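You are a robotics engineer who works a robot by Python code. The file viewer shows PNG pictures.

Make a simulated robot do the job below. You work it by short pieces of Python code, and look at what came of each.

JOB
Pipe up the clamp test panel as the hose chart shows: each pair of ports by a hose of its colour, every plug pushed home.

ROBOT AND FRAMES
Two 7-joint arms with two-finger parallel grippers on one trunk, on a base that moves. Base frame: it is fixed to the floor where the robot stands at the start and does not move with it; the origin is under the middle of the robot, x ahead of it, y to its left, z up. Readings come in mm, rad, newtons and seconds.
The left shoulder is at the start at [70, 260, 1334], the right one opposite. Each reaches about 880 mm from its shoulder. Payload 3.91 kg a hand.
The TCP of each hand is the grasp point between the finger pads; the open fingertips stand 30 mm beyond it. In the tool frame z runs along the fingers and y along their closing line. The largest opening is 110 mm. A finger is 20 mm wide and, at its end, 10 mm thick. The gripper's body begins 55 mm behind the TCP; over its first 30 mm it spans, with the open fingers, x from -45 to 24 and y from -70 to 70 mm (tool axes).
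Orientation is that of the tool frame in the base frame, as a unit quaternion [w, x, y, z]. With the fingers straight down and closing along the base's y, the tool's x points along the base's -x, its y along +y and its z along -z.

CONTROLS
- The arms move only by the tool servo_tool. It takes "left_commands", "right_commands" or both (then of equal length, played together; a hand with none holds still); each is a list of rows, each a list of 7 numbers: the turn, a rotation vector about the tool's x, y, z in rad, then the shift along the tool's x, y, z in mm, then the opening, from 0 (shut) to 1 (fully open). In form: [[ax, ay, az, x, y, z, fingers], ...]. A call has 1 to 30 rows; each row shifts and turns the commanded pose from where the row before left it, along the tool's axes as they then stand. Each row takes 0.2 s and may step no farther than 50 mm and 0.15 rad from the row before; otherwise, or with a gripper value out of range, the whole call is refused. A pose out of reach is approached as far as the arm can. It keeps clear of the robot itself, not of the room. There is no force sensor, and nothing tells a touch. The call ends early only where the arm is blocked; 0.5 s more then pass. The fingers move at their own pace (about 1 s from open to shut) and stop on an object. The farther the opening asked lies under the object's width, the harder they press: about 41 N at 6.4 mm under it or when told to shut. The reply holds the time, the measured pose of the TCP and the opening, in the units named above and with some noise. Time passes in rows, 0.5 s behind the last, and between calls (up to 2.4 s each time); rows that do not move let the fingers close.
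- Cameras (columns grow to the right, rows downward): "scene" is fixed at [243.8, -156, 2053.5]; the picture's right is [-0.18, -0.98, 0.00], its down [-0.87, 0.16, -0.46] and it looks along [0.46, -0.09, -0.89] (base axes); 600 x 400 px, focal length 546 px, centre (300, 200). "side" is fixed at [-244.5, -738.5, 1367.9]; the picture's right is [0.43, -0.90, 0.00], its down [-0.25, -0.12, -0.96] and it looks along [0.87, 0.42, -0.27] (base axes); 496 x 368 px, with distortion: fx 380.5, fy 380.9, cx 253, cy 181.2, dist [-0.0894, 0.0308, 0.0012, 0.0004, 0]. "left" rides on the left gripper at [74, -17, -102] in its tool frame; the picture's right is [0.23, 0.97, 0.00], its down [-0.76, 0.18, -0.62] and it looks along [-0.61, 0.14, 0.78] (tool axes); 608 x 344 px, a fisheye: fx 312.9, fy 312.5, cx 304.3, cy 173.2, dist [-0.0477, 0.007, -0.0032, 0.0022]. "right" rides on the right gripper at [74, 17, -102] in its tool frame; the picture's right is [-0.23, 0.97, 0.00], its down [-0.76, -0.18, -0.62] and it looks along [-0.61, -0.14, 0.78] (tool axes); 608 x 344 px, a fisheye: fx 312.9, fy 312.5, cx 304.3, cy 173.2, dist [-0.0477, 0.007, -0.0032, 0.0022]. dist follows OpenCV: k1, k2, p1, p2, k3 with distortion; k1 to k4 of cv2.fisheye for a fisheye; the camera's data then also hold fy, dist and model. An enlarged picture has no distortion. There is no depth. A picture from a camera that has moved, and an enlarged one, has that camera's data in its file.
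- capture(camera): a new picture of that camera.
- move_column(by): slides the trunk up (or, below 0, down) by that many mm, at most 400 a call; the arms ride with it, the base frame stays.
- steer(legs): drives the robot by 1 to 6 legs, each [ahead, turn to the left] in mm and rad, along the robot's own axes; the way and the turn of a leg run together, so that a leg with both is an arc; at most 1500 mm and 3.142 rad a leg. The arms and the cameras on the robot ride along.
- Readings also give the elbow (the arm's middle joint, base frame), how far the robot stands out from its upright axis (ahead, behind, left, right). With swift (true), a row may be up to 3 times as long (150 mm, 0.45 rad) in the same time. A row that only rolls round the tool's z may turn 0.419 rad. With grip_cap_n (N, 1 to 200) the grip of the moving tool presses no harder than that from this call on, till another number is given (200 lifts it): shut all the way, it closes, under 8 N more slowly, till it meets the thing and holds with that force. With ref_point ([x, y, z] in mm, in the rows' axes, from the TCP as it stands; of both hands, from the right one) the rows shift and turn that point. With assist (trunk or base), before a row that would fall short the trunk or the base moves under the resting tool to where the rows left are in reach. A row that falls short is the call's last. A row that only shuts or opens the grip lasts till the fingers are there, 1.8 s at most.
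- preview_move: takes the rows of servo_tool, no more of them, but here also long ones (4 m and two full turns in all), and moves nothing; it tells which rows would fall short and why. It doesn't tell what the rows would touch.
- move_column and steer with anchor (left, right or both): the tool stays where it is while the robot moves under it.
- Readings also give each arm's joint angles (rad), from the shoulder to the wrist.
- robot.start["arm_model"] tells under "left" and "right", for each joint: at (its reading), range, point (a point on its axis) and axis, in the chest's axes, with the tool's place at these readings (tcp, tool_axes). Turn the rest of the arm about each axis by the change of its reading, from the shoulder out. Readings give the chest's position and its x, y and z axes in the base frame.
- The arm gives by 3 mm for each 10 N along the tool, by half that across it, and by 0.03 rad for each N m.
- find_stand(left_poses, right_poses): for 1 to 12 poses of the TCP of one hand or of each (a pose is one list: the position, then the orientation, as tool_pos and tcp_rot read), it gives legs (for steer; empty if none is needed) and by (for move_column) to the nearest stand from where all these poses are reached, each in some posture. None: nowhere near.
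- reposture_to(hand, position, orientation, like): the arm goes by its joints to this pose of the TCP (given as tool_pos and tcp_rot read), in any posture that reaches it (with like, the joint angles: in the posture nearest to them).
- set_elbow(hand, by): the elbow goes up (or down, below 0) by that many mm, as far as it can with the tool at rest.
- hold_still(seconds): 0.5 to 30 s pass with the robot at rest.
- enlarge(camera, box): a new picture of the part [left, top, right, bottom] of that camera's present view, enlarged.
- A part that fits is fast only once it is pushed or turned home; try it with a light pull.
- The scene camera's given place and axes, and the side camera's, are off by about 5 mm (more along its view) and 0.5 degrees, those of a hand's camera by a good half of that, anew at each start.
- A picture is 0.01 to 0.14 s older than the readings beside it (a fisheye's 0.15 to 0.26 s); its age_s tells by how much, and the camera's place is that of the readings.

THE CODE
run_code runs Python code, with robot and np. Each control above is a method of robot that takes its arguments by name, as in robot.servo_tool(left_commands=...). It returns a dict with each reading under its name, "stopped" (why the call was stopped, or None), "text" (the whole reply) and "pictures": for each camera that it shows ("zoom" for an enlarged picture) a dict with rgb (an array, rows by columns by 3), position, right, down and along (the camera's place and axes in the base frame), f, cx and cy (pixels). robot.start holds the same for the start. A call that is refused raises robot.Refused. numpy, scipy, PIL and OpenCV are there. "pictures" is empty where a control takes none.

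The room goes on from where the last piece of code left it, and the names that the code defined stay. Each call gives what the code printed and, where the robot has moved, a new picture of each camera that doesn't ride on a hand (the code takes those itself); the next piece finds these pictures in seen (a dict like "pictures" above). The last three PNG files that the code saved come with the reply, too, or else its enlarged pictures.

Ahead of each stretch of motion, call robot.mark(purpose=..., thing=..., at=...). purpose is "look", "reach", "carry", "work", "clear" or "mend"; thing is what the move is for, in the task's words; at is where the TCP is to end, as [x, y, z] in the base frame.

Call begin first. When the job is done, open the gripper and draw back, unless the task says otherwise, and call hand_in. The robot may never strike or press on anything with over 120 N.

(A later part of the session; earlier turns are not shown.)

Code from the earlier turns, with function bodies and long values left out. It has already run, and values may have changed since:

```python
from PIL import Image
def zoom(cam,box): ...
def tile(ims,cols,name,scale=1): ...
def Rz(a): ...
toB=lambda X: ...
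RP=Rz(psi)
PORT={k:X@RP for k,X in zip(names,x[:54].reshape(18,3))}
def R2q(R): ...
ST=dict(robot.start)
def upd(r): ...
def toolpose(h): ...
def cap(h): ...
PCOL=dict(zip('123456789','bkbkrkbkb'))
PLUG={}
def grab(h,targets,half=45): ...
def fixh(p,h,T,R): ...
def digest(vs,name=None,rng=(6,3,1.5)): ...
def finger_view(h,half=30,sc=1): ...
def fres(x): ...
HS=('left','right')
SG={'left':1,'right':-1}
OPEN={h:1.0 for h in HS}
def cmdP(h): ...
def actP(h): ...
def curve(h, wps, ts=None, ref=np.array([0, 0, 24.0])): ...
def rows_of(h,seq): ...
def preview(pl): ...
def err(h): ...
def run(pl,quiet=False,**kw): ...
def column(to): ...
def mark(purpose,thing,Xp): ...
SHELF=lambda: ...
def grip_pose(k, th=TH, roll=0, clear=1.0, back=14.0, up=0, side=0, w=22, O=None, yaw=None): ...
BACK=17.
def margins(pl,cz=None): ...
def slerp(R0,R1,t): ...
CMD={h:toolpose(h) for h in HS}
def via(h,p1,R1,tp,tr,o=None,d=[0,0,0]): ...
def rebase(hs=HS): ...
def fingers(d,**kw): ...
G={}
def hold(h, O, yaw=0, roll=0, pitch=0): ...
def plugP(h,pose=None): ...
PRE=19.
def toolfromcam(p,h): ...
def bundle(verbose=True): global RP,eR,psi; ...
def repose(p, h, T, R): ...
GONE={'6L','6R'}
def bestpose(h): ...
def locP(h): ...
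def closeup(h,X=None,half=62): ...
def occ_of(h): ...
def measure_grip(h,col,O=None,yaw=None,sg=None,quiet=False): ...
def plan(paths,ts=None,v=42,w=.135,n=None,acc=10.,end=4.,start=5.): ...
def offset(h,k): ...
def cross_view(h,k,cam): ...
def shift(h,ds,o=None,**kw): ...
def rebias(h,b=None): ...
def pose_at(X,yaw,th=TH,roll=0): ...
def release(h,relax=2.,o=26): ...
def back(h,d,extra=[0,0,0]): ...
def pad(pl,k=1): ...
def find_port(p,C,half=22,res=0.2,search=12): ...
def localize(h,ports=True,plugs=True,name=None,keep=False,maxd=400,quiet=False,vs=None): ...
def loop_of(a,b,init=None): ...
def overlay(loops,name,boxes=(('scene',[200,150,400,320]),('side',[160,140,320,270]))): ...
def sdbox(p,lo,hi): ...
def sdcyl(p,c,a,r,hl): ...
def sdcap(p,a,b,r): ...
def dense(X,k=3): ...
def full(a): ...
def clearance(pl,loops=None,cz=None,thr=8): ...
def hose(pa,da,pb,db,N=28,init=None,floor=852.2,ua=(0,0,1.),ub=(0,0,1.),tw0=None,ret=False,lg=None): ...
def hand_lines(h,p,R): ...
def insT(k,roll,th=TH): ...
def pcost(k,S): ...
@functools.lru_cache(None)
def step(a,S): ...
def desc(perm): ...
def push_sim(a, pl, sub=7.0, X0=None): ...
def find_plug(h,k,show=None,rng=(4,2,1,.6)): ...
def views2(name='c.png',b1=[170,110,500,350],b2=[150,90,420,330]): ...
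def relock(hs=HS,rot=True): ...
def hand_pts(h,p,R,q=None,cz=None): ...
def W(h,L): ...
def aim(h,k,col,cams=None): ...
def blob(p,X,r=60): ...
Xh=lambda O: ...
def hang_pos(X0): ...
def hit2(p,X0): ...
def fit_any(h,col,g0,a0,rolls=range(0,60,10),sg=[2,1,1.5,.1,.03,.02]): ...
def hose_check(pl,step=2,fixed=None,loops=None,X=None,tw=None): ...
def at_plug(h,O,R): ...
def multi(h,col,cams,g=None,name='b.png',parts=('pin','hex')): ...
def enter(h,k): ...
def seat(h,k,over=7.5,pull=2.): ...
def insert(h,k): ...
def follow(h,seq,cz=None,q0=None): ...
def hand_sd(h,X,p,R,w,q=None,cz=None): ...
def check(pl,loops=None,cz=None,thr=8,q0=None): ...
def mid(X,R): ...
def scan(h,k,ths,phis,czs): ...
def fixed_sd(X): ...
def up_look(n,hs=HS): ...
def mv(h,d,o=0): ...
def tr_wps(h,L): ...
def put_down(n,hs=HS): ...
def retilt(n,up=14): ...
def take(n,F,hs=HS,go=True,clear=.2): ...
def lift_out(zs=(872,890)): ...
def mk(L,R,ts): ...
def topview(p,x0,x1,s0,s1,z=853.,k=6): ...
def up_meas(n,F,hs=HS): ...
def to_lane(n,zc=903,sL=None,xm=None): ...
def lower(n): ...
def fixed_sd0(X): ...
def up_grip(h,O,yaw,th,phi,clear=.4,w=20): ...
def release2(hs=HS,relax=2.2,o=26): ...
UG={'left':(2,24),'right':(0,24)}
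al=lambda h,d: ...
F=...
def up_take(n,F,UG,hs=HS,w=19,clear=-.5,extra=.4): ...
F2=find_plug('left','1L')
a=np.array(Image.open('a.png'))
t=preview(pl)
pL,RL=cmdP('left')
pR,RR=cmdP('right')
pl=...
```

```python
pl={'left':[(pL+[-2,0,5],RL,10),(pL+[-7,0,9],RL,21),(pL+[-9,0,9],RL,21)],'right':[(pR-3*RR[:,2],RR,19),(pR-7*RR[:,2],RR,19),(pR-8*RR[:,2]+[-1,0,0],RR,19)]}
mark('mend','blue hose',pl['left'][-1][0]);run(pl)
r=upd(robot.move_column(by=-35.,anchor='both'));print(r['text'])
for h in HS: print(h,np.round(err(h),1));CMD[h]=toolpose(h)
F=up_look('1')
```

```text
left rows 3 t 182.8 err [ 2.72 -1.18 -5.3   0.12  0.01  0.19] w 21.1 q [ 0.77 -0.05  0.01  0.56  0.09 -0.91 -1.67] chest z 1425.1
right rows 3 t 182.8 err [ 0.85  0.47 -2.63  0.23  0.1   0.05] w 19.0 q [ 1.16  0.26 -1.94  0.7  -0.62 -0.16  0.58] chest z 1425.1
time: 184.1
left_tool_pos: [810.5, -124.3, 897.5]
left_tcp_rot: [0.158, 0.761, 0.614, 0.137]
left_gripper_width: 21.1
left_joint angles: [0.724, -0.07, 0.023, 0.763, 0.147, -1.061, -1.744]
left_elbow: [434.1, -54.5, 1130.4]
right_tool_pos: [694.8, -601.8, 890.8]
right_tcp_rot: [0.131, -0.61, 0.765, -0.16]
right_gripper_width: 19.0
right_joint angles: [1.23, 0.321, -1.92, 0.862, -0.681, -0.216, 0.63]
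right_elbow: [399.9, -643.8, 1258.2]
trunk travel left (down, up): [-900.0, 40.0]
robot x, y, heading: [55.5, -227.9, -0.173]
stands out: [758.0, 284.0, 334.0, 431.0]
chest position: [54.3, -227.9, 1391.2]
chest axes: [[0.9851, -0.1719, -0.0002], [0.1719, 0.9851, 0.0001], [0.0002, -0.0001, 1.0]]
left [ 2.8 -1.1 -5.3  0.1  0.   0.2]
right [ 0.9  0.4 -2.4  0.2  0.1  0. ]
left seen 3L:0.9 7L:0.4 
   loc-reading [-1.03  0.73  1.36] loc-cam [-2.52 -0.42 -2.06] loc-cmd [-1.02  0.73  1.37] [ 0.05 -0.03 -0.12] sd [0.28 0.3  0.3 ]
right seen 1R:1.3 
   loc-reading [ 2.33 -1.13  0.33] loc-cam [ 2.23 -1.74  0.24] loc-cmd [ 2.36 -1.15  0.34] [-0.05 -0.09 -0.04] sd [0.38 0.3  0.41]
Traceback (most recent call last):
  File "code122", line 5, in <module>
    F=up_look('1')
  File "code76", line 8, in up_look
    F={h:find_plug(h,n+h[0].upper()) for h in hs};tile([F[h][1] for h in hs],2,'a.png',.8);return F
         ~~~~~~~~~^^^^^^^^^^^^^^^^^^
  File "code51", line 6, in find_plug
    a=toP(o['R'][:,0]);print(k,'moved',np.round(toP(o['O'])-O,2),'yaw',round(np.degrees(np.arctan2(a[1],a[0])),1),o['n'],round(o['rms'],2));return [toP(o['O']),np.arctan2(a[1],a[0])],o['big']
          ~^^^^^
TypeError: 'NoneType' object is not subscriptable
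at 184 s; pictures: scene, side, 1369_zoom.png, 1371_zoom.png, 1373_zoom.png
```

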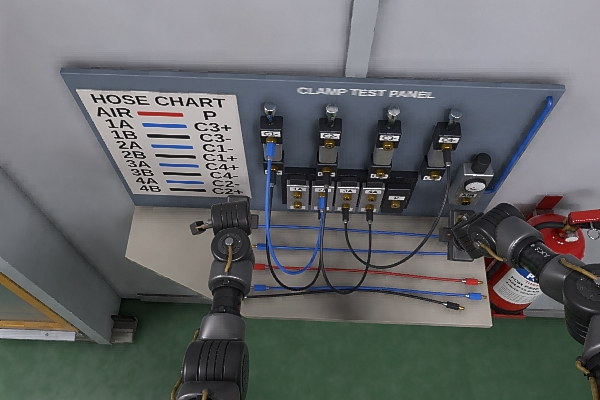

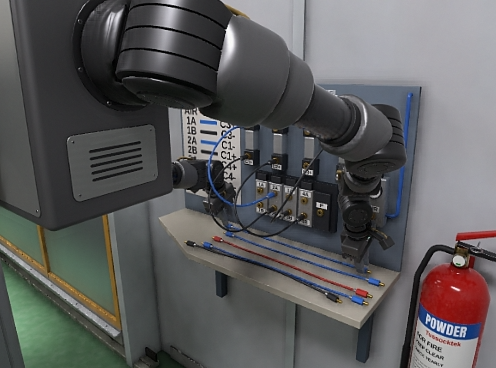

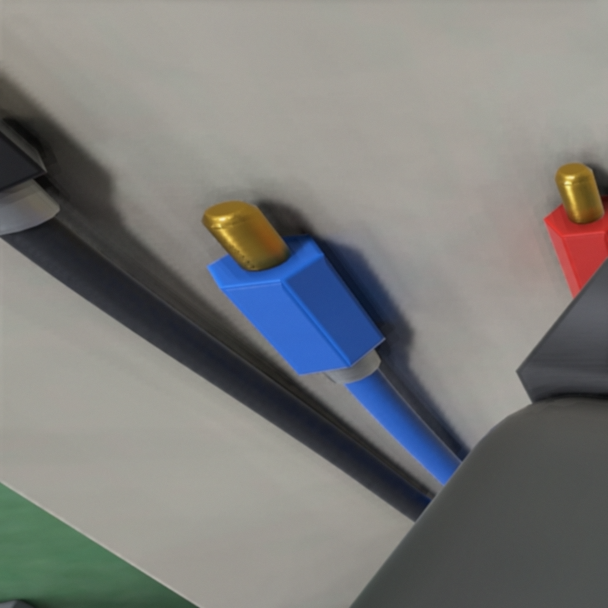

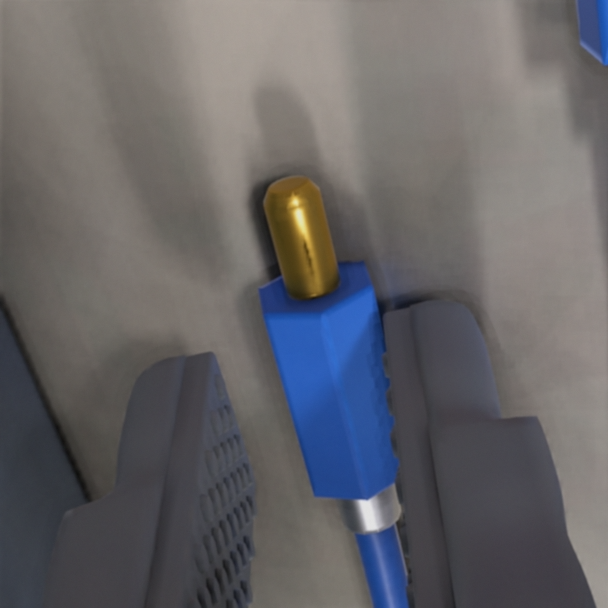

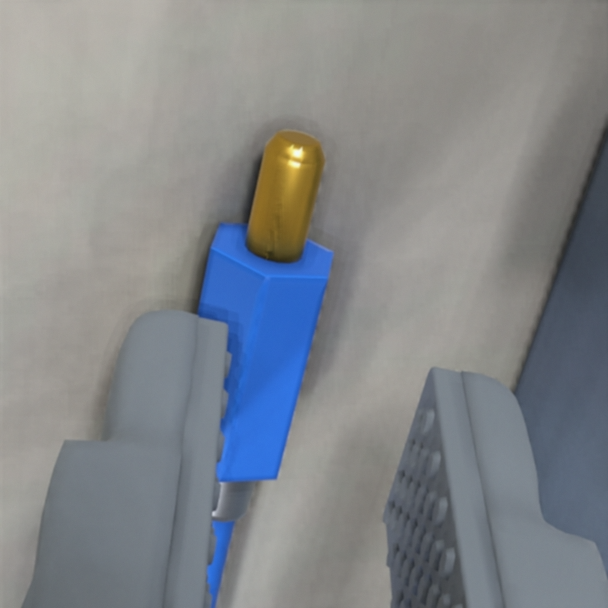

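```python
p=closeup('left',toB(PLUG['1L'][0]-[0,8,0]),half=60);pr=closeup('right',toB(PLUG['1R'][0]+[0,8,0]),half=60)
tile([topview(p,805,860,25,90,z=855.7,k=9),topview(pr,795,850,-480,-415,z=855.7,k=9)],2,'a.png')
for h in HS: print(h,np.round(locP(h)[0]+30*locP(h)[1][:,2],1))
```

```text
left [829.7  51.3 871.5]
right [ 821.  -442.1  863.7]
at 184 s; pictures: a.png
```

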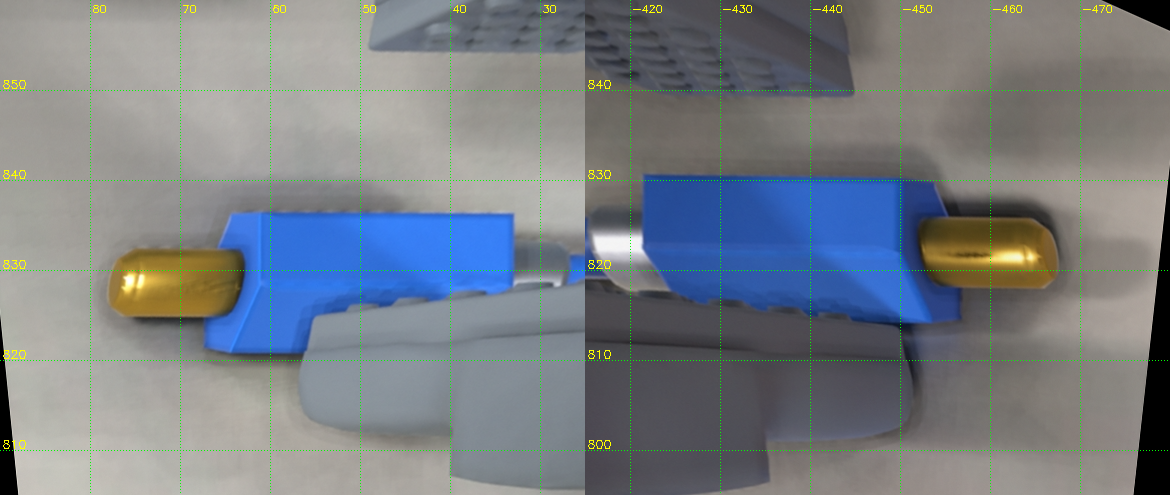

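```python
PLUG['1L']=[np.array([828.7,65.,855.7]),np.pi/2]
F={h:find_plug(h,'1'+h[0].upper()) for h in HS}
for h in HS: PLUG['1'+h[0].upper()]=F[h][0]
relock();ug={h:up_grip(h,*F[h][0],*UG[h],clear=-.6,w=19) for h in HS}
for h in HS: print(h,np.round(ug[h][0]-cmdP(h)[0],1),np.round((ug[h][0]-cmdP(h)[0])@ug[h][1],1))
pl=pad(plan({h:[(ug[h][0]-ug[h][1][:,2]*d,ug[h][1],20),(*ug[h],20)] for h,d in(('left',11),('right',6))},n=4,ts=[.5,1]),2)
t=preview(pl);print(t)
if t.startswith('every'):
    mark('mend','blue hose',ug['left'][0]);run(pl)
    for h in HS: localize(h);print('   tip',np.round(locP(h)[0]+30*locP(h)[1][:,2],1),'plug in tool',np.round((F[h][0][0]-locP(h)[0])@locP(h)[1],1))
    tile([closeup(h,half=55)['rgb'] for h in HS],2,'a.png',.8)
```

```text
1L moved [ 0.02 -0.62  0.  ] yaw 90.2 64 0.09
1R moved [-0.2   0.17  0.01] yaw -91.2 63 0.08
left [ -1.1  -0.6 -15.2] [-1.1 -7.2 13.5]
right [ 1.2  2.7 -7.8] [-2.7  2.1  7.6]
every row is in reach
left rows 6 t 185.3 err [-0.44 -0.81  2.46 -0.1   0.06 -0.03] w 21.1 q [ 0.74 -0.07  0.    0.69  0.16 -1.   -1.72] chest z 1391.9
right rows 6 t 185.3 err [-4.8   0.96  2.03  0.21  0.26  0.24] w 19.0 q [ 1.22  0.3  -1.92  0.82 -0.68 -0.21  0.63] chest z 1391.9
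left seen 1L:0.3 3L:0.9 7L:1.8 
   loc-reading [-0.9   0.58  0.01] loc-cam [-0.35  0.98 -1.84] loc-cmd [-1.3  -0.21  2.48] [-0.03 -0.02 -0.04] sd [0.24 0.23 0.24]
   tip [827.2  51.2 858.7] plug in tool [13.1  0.2 33.8]
right seen 1R:0.9 
   loc-reading [ 2.21 -0.63  0.39] loc-cam [ 1.52 -1.91  0.1 ] loc-cmd [-2.58  0.32  2.42] [0.23 0.22 0.1 ] sd [0.38 0.28 0.41]
   tip [ 819.7 -439.4  858.3] plug in tool [14.3 -1.4 33.4]
at 185 s; pictures: scene, side, a.png
```

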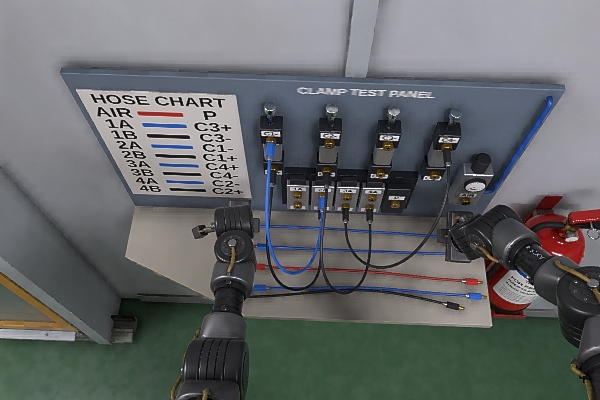

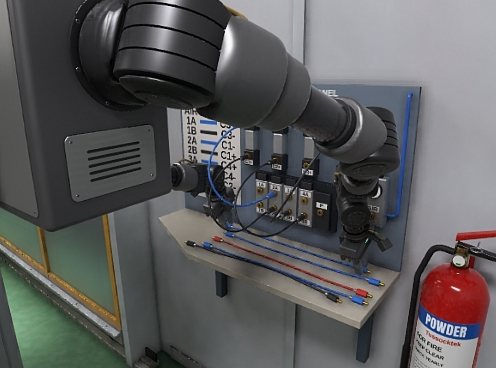

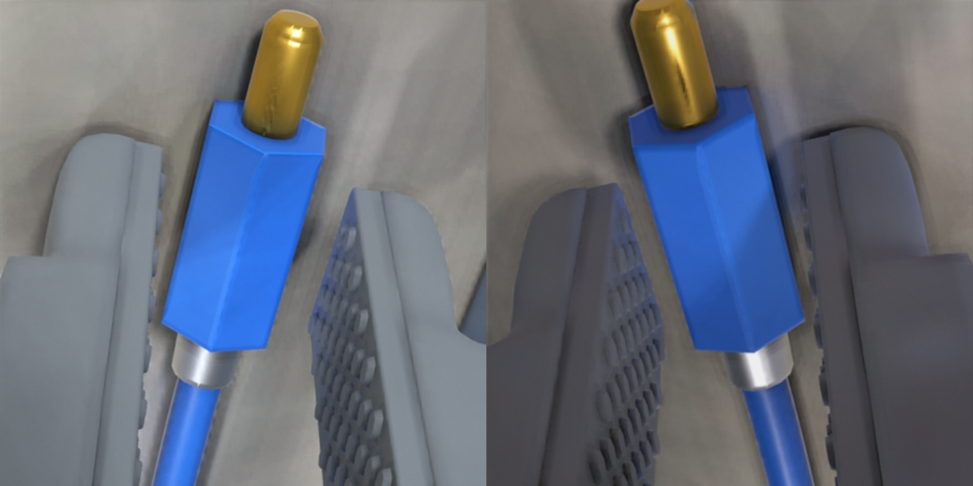

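```python
UG={'left':(2,16),'right':(0,21.5)}
pl={}
for h in HS:
    a=up_grip(h,*F[h][0],*UG[h],clear=1.2,w=20);b=up_grip(h,*F[h][0],*UG[h],clear=.3,w=13);p0,R0=cmdP(h)
    Rm=slerp(R0,a[1],.5);tipm=(p0+30*R0[:,2]+a[0]+30*a[1][:,2])/2
    pl[h]=[(tipm-30*Rm[:,2]+[0,0,.6],Rm,20),(*a,20),(*a,20),(*b,0),(*b,0)]
t=preview(pl);print(t);check(pl)
if t.startswith('every'): run(pl);up_meas('1',F)
```

```text
every row is in reach
left margin 0.15@3 panel 13@3 q [ 1.  -0.  -0.1  0.2 -0.  -0.9 -1.5] near: 
right margin 0.62@4 panel 8@1 q [ 1.2  0.3 -1.8  0.7 -0.8 -0.2  0.5] near: 
hand-hand 375 at 0
left rows 5 t 186.5 err [-1.45  1.14  2.33  0.01 -0.14  0.19] w 12.8 q [ 0.96 -0.06 -0.01  0.27  0.12 -0.95 -1.66] chest z 1392.7
right rows 5 t 186.5 err [-3.46  1.06  1.43  0.02 -0.25 -0.  ] w 12.3 q [ 1.22  0.26 -1.92  0.75 -0.72 -0.15  0.61] chest z 1392.7
left roll 15 plug in tool [12.307 -0.062 30.895] axis [0.999 0.002 0.042] rms 0.1 sd [0.206 0.224 0.483 0.064 0.012 0.01 ]
   lifted by [-0.2  0.2 -0.2]
right roll -15 plug in tool [14.264 -0.558 31.772] axis [ 1.    -0.004  0.015] rms 0.05 sd [0.21  0.215 0.483 0.046 0.013 0.011]
   lifted by [-1.9  1.2 -0.4]
at 187 s; pictures: scene, side, a.png
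```

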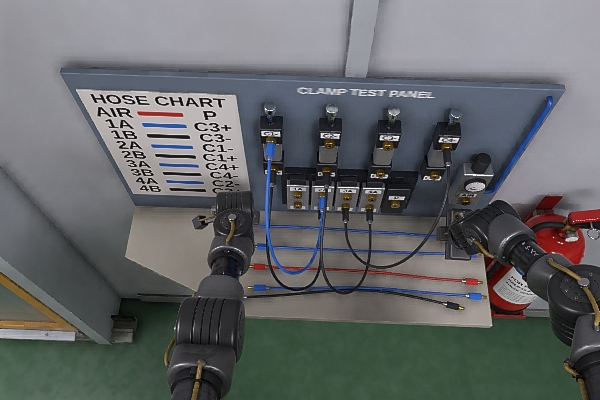

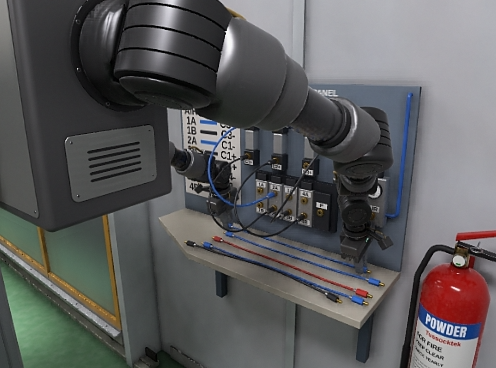

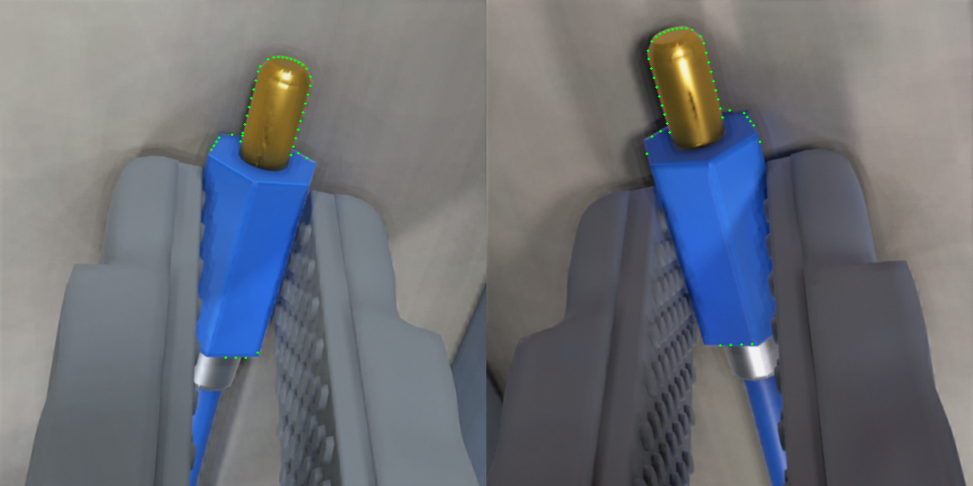

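```python
def to_lane(n,zc=903,sL=.25,ch=510,lean=None):
    OL,OR=[plugP(h,cmdP(h))[0] for h in HS];pa={};EL,ER=np.array([625,12.3,867.]),np.array([625,-503.3,867.]);D=OL[0]-625
    def pair(f,fs,z,ch):
        a=OL+(EL-OL)*[f,fs,0];b=OR+(ER-OR)*[f,fs,0];a[2]=b[2]=z;d=(a-b)/np.linalg.norm(a-b);m=(a+b)/2;return m+d*ch/2,m-d*ch/2
    f0=np.sin(np.radians(UG['right'][1]))*20/D
    S=[pair(f0,0,872,514.5),pair(max(.14,2.5*f0),.03,zc-8,ch+1),pair(.55,sL,zc,ch),pair(.93,.9,zc-9,ch+2),(EL,ER)];fr=[0,.1,.55,.95,1]
    for j,h in enumerate(HS):
        p0,R0=cmdP(h);a=plugP(h,(p0,R0))[1];dy=np.pi/2*SG[h]-np.arctan2(a[1],a[0]);pa[h]=[]
        for s_,f in zip(S,fr): R=Rz(dy*f)@R0;pa[h].append((s_[j]-R@G[h][0],R,0))
    return pa
relock()
pl=pad(plan(to_lane('1',zc=906,ch=509),v=28,acc=6,start=3),2);t=preview(pl);print(len(pl['left']),t);check(pl)
print([round(np.linalg.norm(plugP('left',a)[0]-plugP('right',b)[0])) for a,b in zip(pl['left'],pl['right'])])
print([tuple(np.round(plugP('right',a)[0]).astype(int)) for a in pl['right'][:5]])
M,Q=follow('right',pl['right']);fs=[int(fixed_sd(np.delete(hand_pts('right',p,R,q),range(38,50),0)).min()) for (p,R,o),q in zip(pl['right'],Q)];print(fs)
```

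```text
15 every row is in reach
left margin 0.34@0 panel 16@0 q [ 0.2  0.  -0.3  1.6  0.2 -1.6 -1.5] near: 4:7 2B/wrist, 5:6 2B/wrist, 7:2 2A/wrist, 8:-0 2B/body, 9:-2 2B/body, 10:-0 2B/body, 11:4 2B/body, 12:7 2B/body, 13:7 2B/body, 14:7 2B/body
right margin 0.51@7 panel 8@0 q [ 1.   0.8 -1.6  1.7 -0.8 -0.7  0.7] near: 
hand-hand 364 at 4
[516, 515, 512, 509, 508, 509, 509, 509, 509, 511, 513, 515, 516, 516, 516]
[(np.int64(818), np.int64(-452), np.int64(861)), (np.int64(814), np.int64(-451), np.int64(871)), (np.int64(805), np.int64(-451), np.int64(886)), (np.int64(788), np.int64(-451), np.int64(899)), (np.int64(762), np.int64(-453), np.int64(903))]
[8, 11, 13, 21, 46, 73, 98, 115, 117, 121, 113, 103, 97, 97, 97]
at 187 s; pictures: scene, side
```

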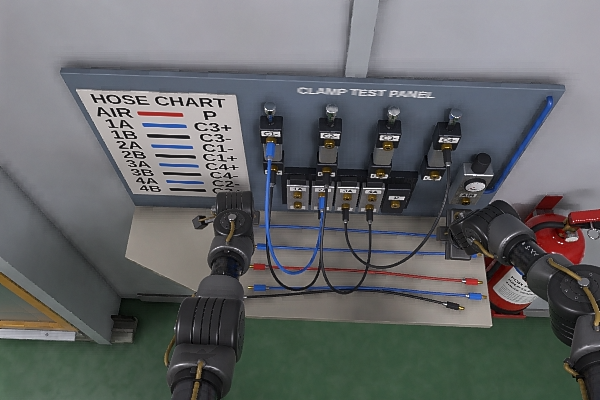

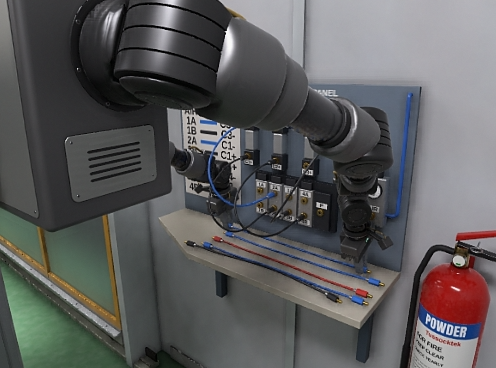

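```python
def lane_meas(n):
    ims=[]
    for h in HS:
        localize(h);g,o=fit_any(h,PCOL[n],G[h][0],G[h][1][:,0],rolls=range(-30,31,15),sg=[1.5,1,.6,.1,.02,.02]);G[h]=g;ims.append(o['big']);print(h,[np.round(v,2) for v in plugP(h,locP(h))])
    tile(ims,2,'a.png',.8)
mark('carry','blue hose',pl['left'][-1][0]);run({h:pl[h][:2] for h in HS})
if min(ST[h+'_gripper_width'] for h in HS)>11.5:
    run({h:pl[h][2:] for h in HS})
    if min(ST[h+'_gripper_width'] for h in HS)>11: lane_meas('1')
```

```text
left rows 2 t 188.2 err [ 1.12 -0.21 -1.07  0.15  0.21 -0.04] w 12.8 q [ 0.83 -0.07 -0.01  0.6   0.2  -1.14 -1.73] chest z 1390.0
right rows 2 t 188.2 err [-0.6   0.15 -4.18  0.14  0.07 -0.13] w 12.3 q [ 1.24  0.31 -1.9   0.87 -0.75 -0.21  0.65] chest z 1390.0
left rows 13 t 191.0 err [-0.13 -0.41 -0.87  0.14  0.19  0.2 ] w 12.7 q [ 0.22  0.05 -0.38  1.64  0.37 -1.57 -1.6 ] chest z 1389.7
right rows 13 t 191.0 err [-0.62  0.77 -2.04 -0.09  0.31 -0.05] w 12.2 q [ 1.2   0.74 -1.94  1.75 -0.74 -0.68  0.88] chest z 1389.7
left seen 1A:0.1 1B:0.2 3L:0.7 5L:3.2 7L:1.9 
   loc-reading [0.77 0.52 0.11] loc-cam [ 0.44  0.02 -0.73] loc-cmd [ 0.69  0.09 -0.75] [0.08 0.08 0.25] sd [0.28 0.27 0.3 ]
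left roll 15 plug in tool [12.341 -0.06  31.092] axis [0.999 0.007 0.044] rms 0.11 sd [0.203 0.225 0.483 0.062 0.012 0.011]
left [array([625.68,  12.45, 866.08]), array([ 0.,  1., -0.])]
right seen AIR:0.7 3R:1.3 7R:0.6 
   loc-reading [ 1.3  -0.14 -0.37] loc-cam [ 0.37 -1.09 -0.53] loc-cmd [ 0.67  0.66 -2.42] [ 0.04  0.34 -0.19] sd [0.26 0.26 0.3 ]
right roll -15 plug in tool [14.234 -0.493 31.737] axis [ 1.    -0.012  0.025] rms 0.08 sd [0.198 0.21  0.468 0.044 0.013 0.011]
right [array([ 625.5 , -502.62,  864.56]), array([ 0.01, -1.  , -0.02])]
at 191 s; pictures: scene, side, a.png
```

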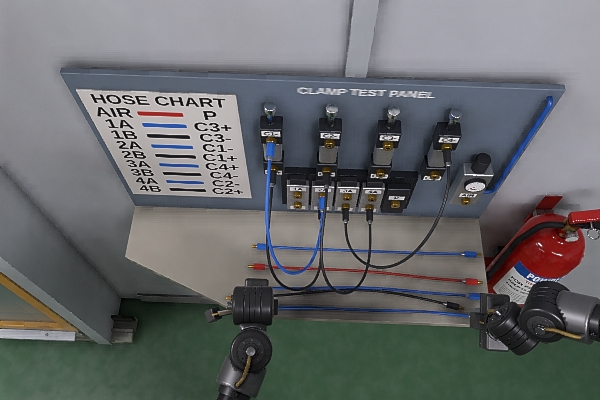

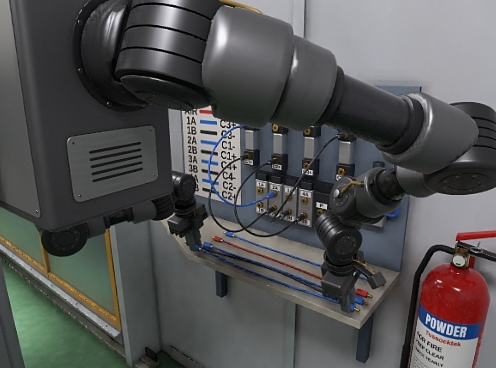

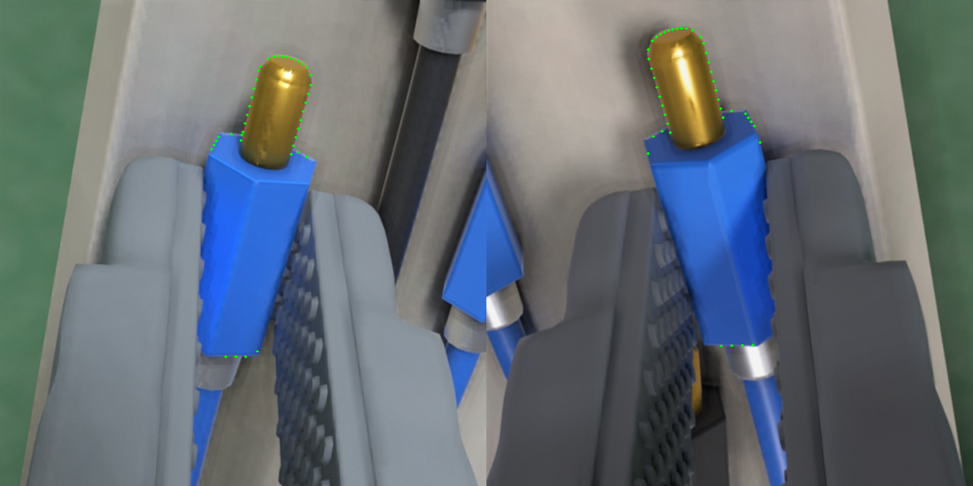

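```python
lower('1')
if all(abs(plugP(h,locP(h))[0][2]-856)<2.5 for h in HS):
    put_down('1');mark('clear','blue hose',cmdP('left')[0]+[0,0,35]);column(1425.)
    pl=retilt('1');print(len(pl['left']),preview(pl));check(pl)
tile([cap('scene')['rgb']],1,'a.png')
```

```text
left rows 3 t 192.1 err [-0.28 -1.5  -0.1   0.15  0.21  0.12] w 12.7 q [ 0.21  0.04 -0.36  1.62  0.37 -1.54 -1.6 ] chest z 1389.7
right rows 3 t 192.1 err [ 0.87 -0.08 -1.68  0.07  0.33 -0.02] w 12.2 q [ 1.18  0.74 -1.94  1.73 -0.71 -0.68  0.85] chest z 1389.7
left [625.8  12.6 856.4]
right [ 626.4 -504.6  856.6]
column 35.299999999999955 [array([ 0.9, -0.6, -2.6,  0.1,  0.3,  0.1]), array([ 0.6, -0.3, -3.2,  0.1,  0.5, -0. ])]
13 every row is in reach
left margin 0.15@12 panel 69@10 q [ 0.6  0.  -1.2  0.9  0.5 -1.9 -1.2] near: 0:-0 2B/body, 1:-0 2B/body, 2:-4 2B/body, 3:-7 2B/body, 4:-13 2B/body, 5:-18 2B/body, 6:-18 2B/body, 7:-16 2B/body, 8:-13 2B/body, 9:-20 4B/wrist, 10:-24 4B/wrist, 11:-24 4B/wrist, 12:-24 4B/wrist
right margin 0.03@10 panel 69@10 q [ 1.2 -0.  -2.3  0.8 -1.4 -0.2  1.1] near: 7:-7 3B/wrist, 8:-16 3B/wrist, 9:-22 3B/wrist, 10:-25 3B/wrist, 11:-25 3B/wrist, 12:-25 3B/wrist
hand-hand 62 at 12
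at 194 s; pictures: scene, side, a.png
```

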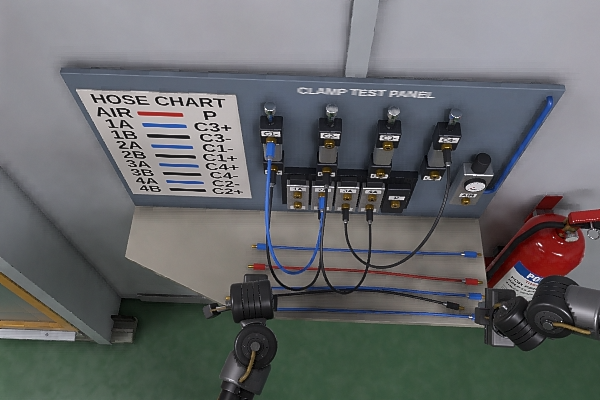

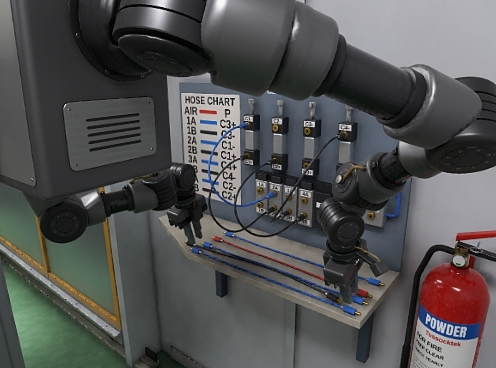

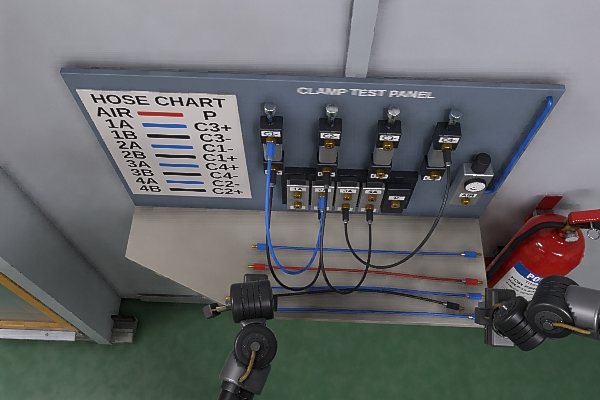

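```python
import copy
GN=(np.array([7.,0,38.2]),np.array([[np.cos(np.radians(42)),0,-np.sin(np.radians(42))],[0,1,0],[np.sin(np.radians(42)),0,np.cos(np.radians(42))]])@np.diag([1,1,1.]))
def ahead(n,pre,L,Rr,ts,stride=(2,2),show=True):
    # plans a carry as if the hose were already gripped in the lane; previews it behind the rows in pre
    sv=(dict(CMD),dict(OPEN));gp={h:grip_pose(None,back=BACK,O=PLUG[n+h[0].upper()][0],yaw=np.pi/2*SG[h]) for h in HS}
    try:
        for h in HS: CMD[h]=(toB(gp[h][0]),RP@gp[h][1]);OPEN[h]=0;O=PLUG[n+h[0].upper()][0];G[h]=((O-gp[h][0])@gp[h][1],gp[h][1].T@Rz(np.pi/2*SG[h]))
        c=mk(L,Rr,ts)
        if show:
            CMD.update(sv[0]);q=check({h:pre[h]+[(*gp[h],0)] for h in HS},thr=-99) if pre else None
            check(c,q0=q);hose_check(c)
    finally:
        CMD.update(sv[0]);OPEN.update(sv[1]);G.clear()
    al={h:(pre[h][:-2][::-1][::stride[0]][::-1] if pre else [])+[(*gp[h],0)]+c[h][:-2][::-1][::stride[1]][::-1] for h in HS}
    print('rows',len(al['left']),'carry',len(c['left']),preview(al));return c
A,B=PORT['3A'],PORT['C4+']
L=[([625,9,874],76,-14),([612,0,897],44,-20),([596,-45,975],10,-14),([592,-155,1075],0,-2),([668,-200,1075],0,7),([755,-197,1030],0,14),(A-[34,0,0],0,15),(A-[PRE,0,0],0,15)]
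Rr=[([623,-478,873],-77,5),([612,-425,897],-45,8),([600,-408,970],-14,12),([620,-440,1070],0,30),([690,-425,1105],0,50),([758,-372,1111],0,60),(B-[34,0,0],0,60),(B-[PRE,0,0],0,60)]
ts=[.08,.18,.32,.52,.68,.86,.96,1]
c=ahead('1',pl,L,Rr,ts)
```

```text
left margin 0.15@12 panel 55@13 q [ 0.6 -0.  -1.1  0.9  0.4 -1.8 -1.2] near: 
right margin 0.03@10 panel 55@13 q [ 1.1 -0.  -2.3  0.7 -1.4 -0.2  1. ] near: 
hand-hand 62 at 12
left margin 0.17@17 panel 37@24 q [ 1.  -0.1 -1.2  1.  -0.4 -1.3 -1.7] near: 0:-23 4B/wrist, 1:-9 4B/wrist, 2:-13 2B/body, 3:-12 2B/body, 4:-3 2B/rail, 5:7 2B/rail
right margin 0.01@13 panel 48@24 q [ 1.2  0.8 -1.6  1.6  0.  -0.1 -0.6] near: 0:-25 3B/wrist, 1:-20 3B/wrist, 2:-8 3B/wrist
hand-hand 64 at 0
1: ch440 z833 tw-0.1 hand36 2B:105 | 3: ch421 z816 tw-0.2 hand42 2B:103 | 5: ch396 z826 tw-0.2 hand42 2B:102 | 7: ch377 z843 tw-0.2 hand41 2B:103 | 9: ch371 z871 tw-0.2 hand41 2B:93 | 11: ch360 z909 tw-0.1 hand42 2B:77 | 13: ch333 z964 tw-0.0 hand43 2B:74 | 15: ch303 z1014 tw0.2 hand43 4B:92 | 17: ch254 z1027 tw0.8 hand41 4B:86 | 19: ch217 z1024 tw1.4 hand40 4B:69 | 21: ch192 z996 tw2.0 hand39 4B:41 | 23: ch196 z983 tw2.3 hand38 4B:29 | 25: ch196 z983 tw2.3 hand38 3B:29 | 26: ch196 z983 tw2.3 hand38 3B:29
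rows 20 carry 27 every row is in reach
at 194 s; pictures: scene, side
```

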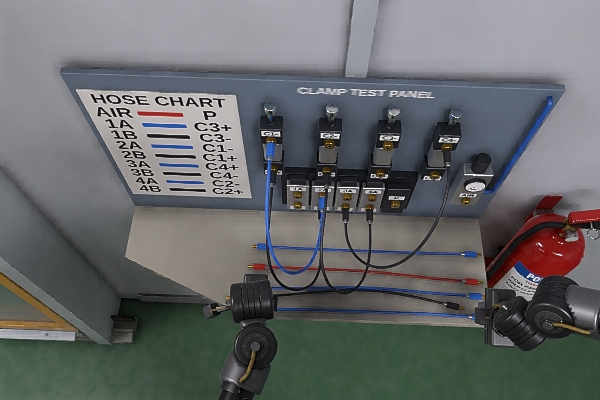

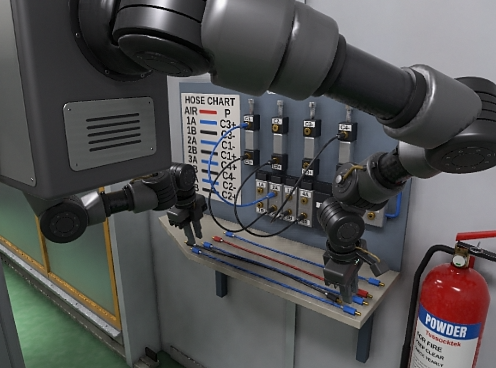

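```python
mark('reach','blue hose',pl['left'][-1][0]);run(pl);F=up_look('1')
```

```text
left rows 13 t 197.3 err [ 0.86 -0.03 -0.54 -0.19  0.11  0.11] w 21.8 q [ 0.65 -0.01 -1.19  0.88  0.59 -1.84 -1.32] chest z 1425.0
right rows 13 t 197.3 err [-0.37 -0.03 -2.61  0.08  0.02 -0.21] w 21.6 q [ 1.14 -0.01 -2.22  0.76 -1.45 -0.28  1.07] chest z 1425.0
left seen 3L:1.5 5L:6.2 7L:0.4 8L:4.0 
   loc-reading [ 1.24 -0.62 -0.26] loc-cam [0.15 2.21 0.14] loc-cmd [ 2.11 -0.63 -0.79] [-0.16  0.14  0.02] sd [0.32 0.29 0.37]
right seen 3R:1.5 7R:1.3 
   loc-reading [ 2.19  1.   -0.35] loc-cam [0.23 0.04 0.01] loc-cmd [ 1.86  1.03 -3.01] [ 0.28 -0.07 -0.16] sd [0.32 0.31 0.38]
1L moved [ 0.5   0.05 -0.  ] yaw 90.3 57 0.08
1R moved [-0.09 -0.38 -0.  ] yaw -90.7 58 0.08
at 197 s; pictures: scene, side, a.png
```

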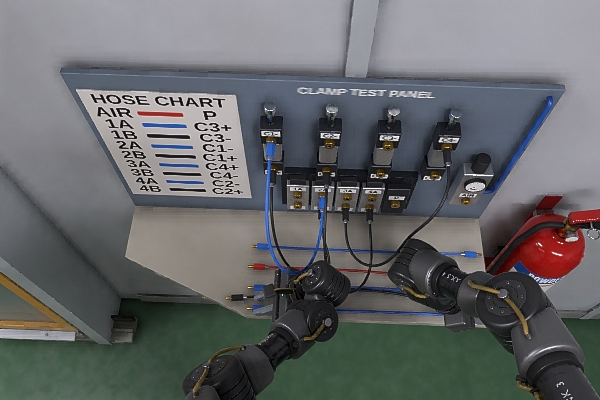

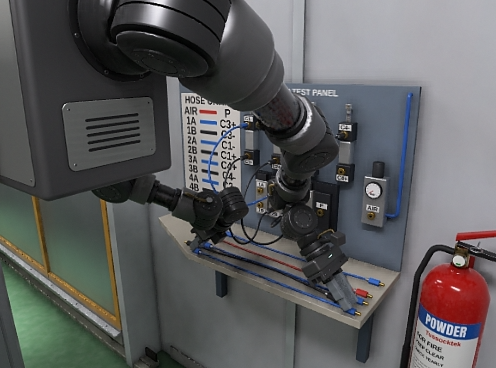

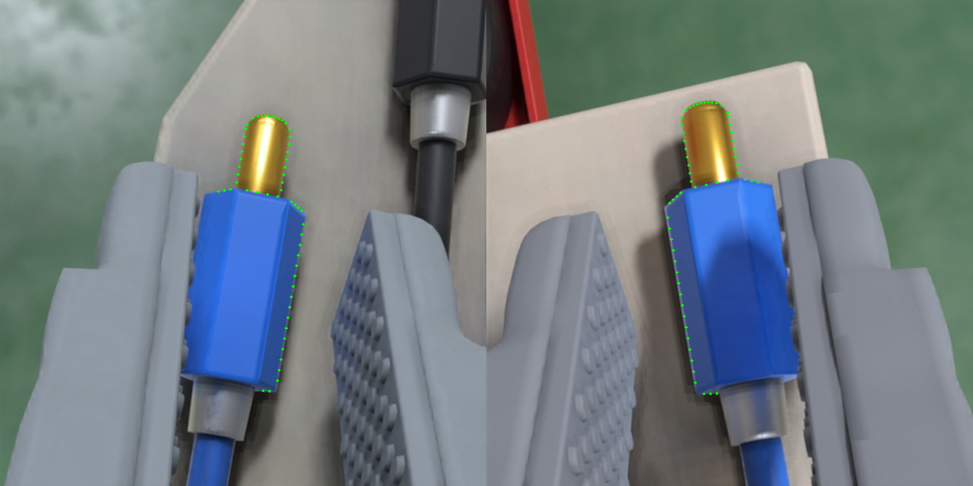

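```python
take('1',F)
relock();pl=mk(L,Rr,ts);print(len(pl['left']),preview(pl));check(pl)
```

```text
every row is in reach
left rows 6 t 199.3 err [-0.97  0.47  0.16  0.51  0.01 -0.14] w 13.8 q [ 0.64 -0.04 -1.18  0.81  0.57 -1.79 -1.3 ] chest z 1425.0
right rows 6 t 199.3 err [-1.6  -0.98  2.11 -0.33  0.47 -0.04] w 14.0 q [ 1.1  -0.05 -2.24  0.65 -1.42 -0.26  1.01] chest z 1425.0
left seen 3L:1.8 7L:0.8 8L:4.1 
   loc-reading [ 0.54 -0.16  0.77] loc-cam [ 2.36 -0.07 -0.88] loc-cmd [-0.42  0.26  0.88] [ 0.33  0.02 -0.21] sd [0.32 0.28 0.37]
left plug in tool [ 5.936 -0.15  37.16 ] axis [ 0.739 -0.     0.673] fit [-0.07  0.15 -0.  ] [ 0. -0.  0.] 38 0.15
right seen 3R:2.0 7R:1.5 
   loc-reading [ 1.27  1.23 -0.79] loc-cam [ 0.56 -0.37  0.07] loc-cmd [-0.27  0.25  1.31] [-0.31  0.47  0.18] sd [0.34 0.31 0.4 ]
right plug in tool [ 6.293 -0.441 38.061] axis [ 0.74  -0.007  0.673] fit [0.29 0.44 0.  ] [ 0.4 -0.   0.4] 39 0.11
27 right hand would fall short: row 14 (row 14: joint 3 at its end (1 is at the shoulder); short by 8.0 mm and 0.035 rad; another posture of the arm reaches the last pose; with assist the robot looks for a place from which the rows are in reach)
left margin 0.18@17 panel 37@24 q [ 0.9 -0.1 -1.2  1.  -0.4 -1.3 -1.8] near: 0:-24 4B/wrist, 1:-9 4B/wrist, 2:-13 2B/body, 3:-12 2B/body, 4:-3 2B/rail, 5:7 2B/rail
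right margin 0.00@13 panel 49@24 q [ 1.2  0.8 -1.6  1.6  0.  -0.1 -0.6] near: 0:-28 3B/wrist, 1:-21 3B/wrist, 2:-10 3B/wrist
hand-hand 63 at 1
at 199 s; pictures: scene, side, a.png
```

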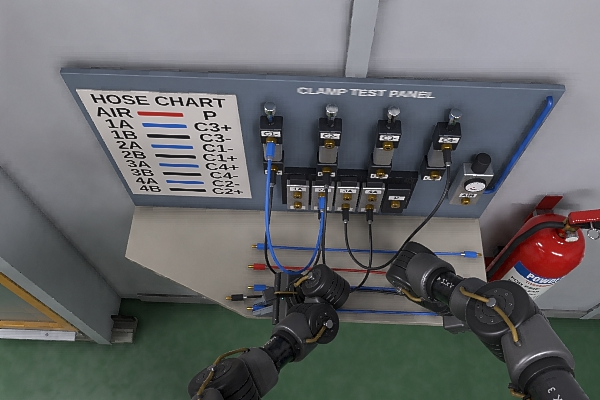

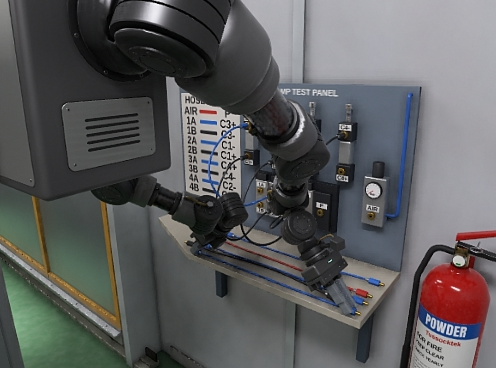

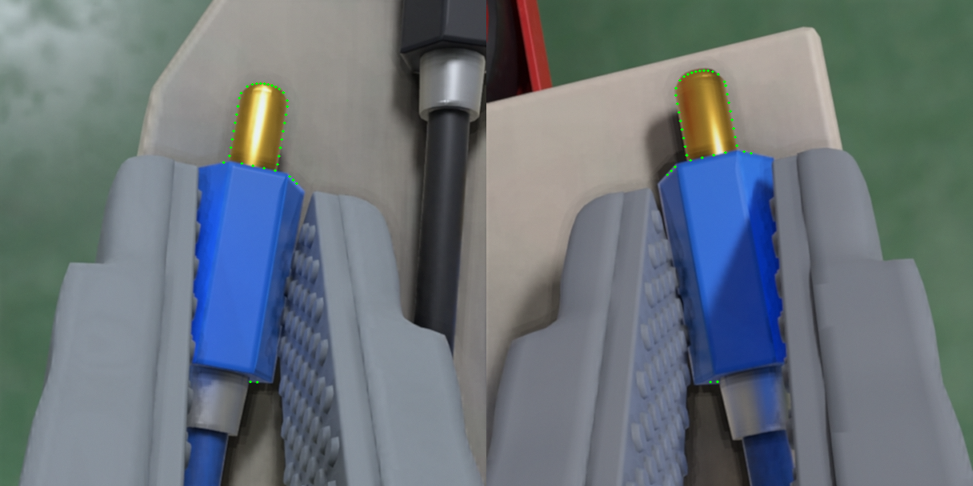

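```python
Rr=[([623,-478,873],-77,5),([612,-425,897],-45,8),([602,-408,970],-14,5),([628,-445,1070],0,14),([700,-432,1105],0,40),([760,-376,1111],0,58),(B-[34,0,0],0,60),(B-[PRE,0,0],0,60)]
pl=mk(L,Rr,ts);t=preview(pl);print(len(pl['left']),t);check(pl);M,Q=follow('right',pl['right']);print(np.round(M,2))
if t.startswith('every') and M[6:].min()>.1:
    mark('carry','blue hose to ports 3A and C4+',pl['left'][-1][0]);run(pl)
    print([ST[h+'_gripper_width'] for h in HS])
    if min(ST[h+'_gripper_width'] for h in HS)>10: d=aim('left','3A',PCOL['1'])
```

```text
28 every row is in reach
left margin 0.18@17 panel 37@25 q [ 0.9 -0.1 -1.2  1.  -0.4 -1.3 -1.8] near: 0:-24 4B/wrist, 1:-10 4B/wrist, 2:-13 2B/body, 3:-12 2B/body, 4:-3 2B/rail, 5:6 2B/rail
right margin 0.02@2 panel 49@25 q [ 1.1  0.8 -1.5  1.6 -0.  -0.1 -0.7] near: 0:-28 3B/wrist, 1:-21 3B/wrist, 2:-10 3B/wrist
hand-hand 63 at 1
[0.03 0.03 0.02 0.03 0.03 0.05 0.06 0.07 0.07 0.07 0.06 0.05 0.03 0.07 0.2  0.24 0.24 0.3  0.37 0.46 0.55 0.64 0.74 0.81 0.88 0.91 0.91 0.91]
at 199 s; pictures: scene, side
```

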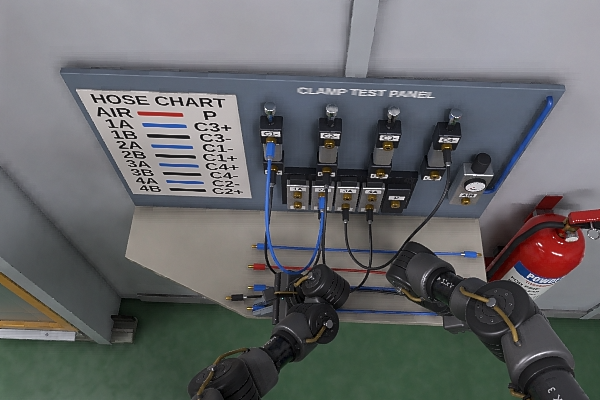

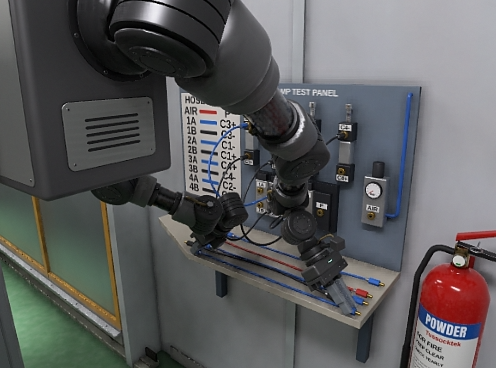

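```python
mark('carry','blue hose to ports 3A and C4+',pl['left'][-1][0]);run(pl)
print([ST[h+'_gripper_width'] for h in HS])
if min(ST[h+'_gripper_width'] for h in HS)>10: d=aim('left','3A',PCOL['1'])
```

```text
left rows 28 t 205.4 err [-0.76  1.32  0.56 -0.44  0.09 -0.09] w 13.8 q [ 0.89 -0.05 -1.17  1.08 -0.15 -1.32 -2.04] chest z 1423.6
right rows 28 t 205.4 err [-3.59 -2.78  0.08  0.22 -0.13 -0.11] w 14.0 q [ 1.33  0.78 -1.94  1.62  0.18 -0.16 -0.52] chest z 1423.6
[13.8, 14.0]
left seen P:0.9 1A:0.8 3A:0.4 4A:1.0 1B:1.5 3L:0.1 
   loc-reading [-0.54 -0.75 -0.17] loc-cam [-0.63  0.18  0.04] loc-cmd [-1.31  0.58  0.39] [-0.51  0.07 -0.  ] sd [0.2  0.19 0.15]
left plug in tool [ 5.935 -0.182 37.16 ] axis [0.739 0.002 0.673] fit [-0.    0.03 -0.  ] [ 2.7 -0.  -0.2] 28 0.05
   left front-port [-20.31   0.56   0.37] tip [-7.41  0.53  0.34] axis deg (y,z) [-0.2 -0.1]
at 207 s; pictures: scene, side, b.png
```

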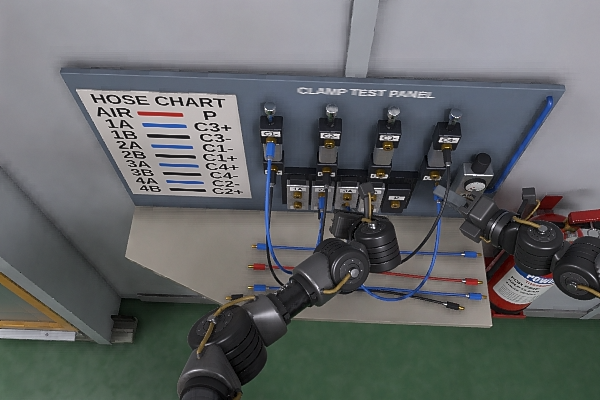

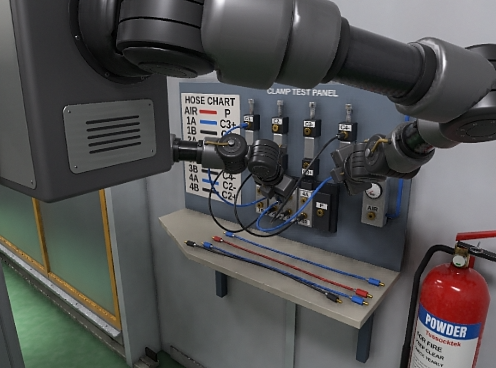

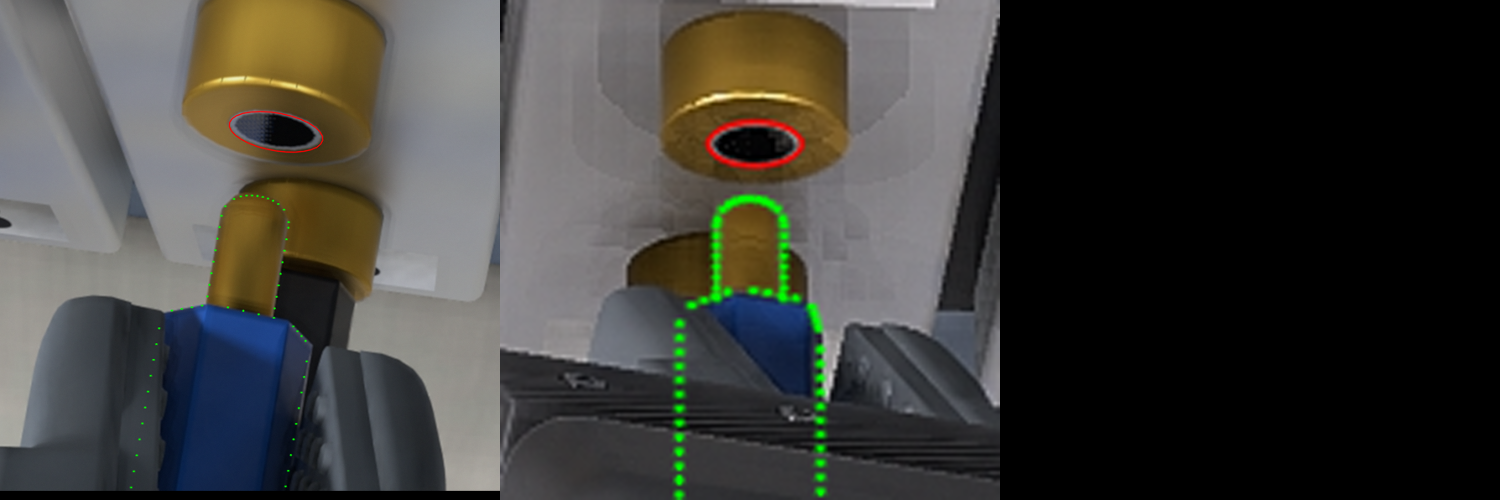

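```python
ok=insert('left','3A');print(ok)
Image.open('b.png').save('a.png')
if ok: d=aim('right','C4+',PCOL['1'])
```

```text
entered: front [-6.7  -0.14  0.63]
pressed: front [ 0.26 -0.13  0.55] w 13.8
pulled: front [ 0.22 -0.03  0.57]
True
right seen C2-:0.9 C3-:1.1 C3+:0.4 C4+:1.8 AIR:0.2 P:0.9 4A:0.8 
   loc-reading [ 0.08  0.03 -2.9 ] loc-cam [-0.03 -1.59 -1.4 ] loc-cmd [-2.93 -3.64 -1.56] [ 0.1  -0.07 -0.07] sd [0.16 0.14 0.21]
right plug in tool [ 6.2   -0.279 37.98 ] axis [ 0.74  -0.003  0.673] fit [-0.12 -0.16  0.  ] [ 3.2 -0.  -0.2] 38 0.16
   right front-port [-22.04  -3.73  -1.68] tip [-9.14 -3.77 -1.71] axis deg (y,z) [-0.2 -0.1]
at 215 s; pictures: scene, side, a.png, b.png
```

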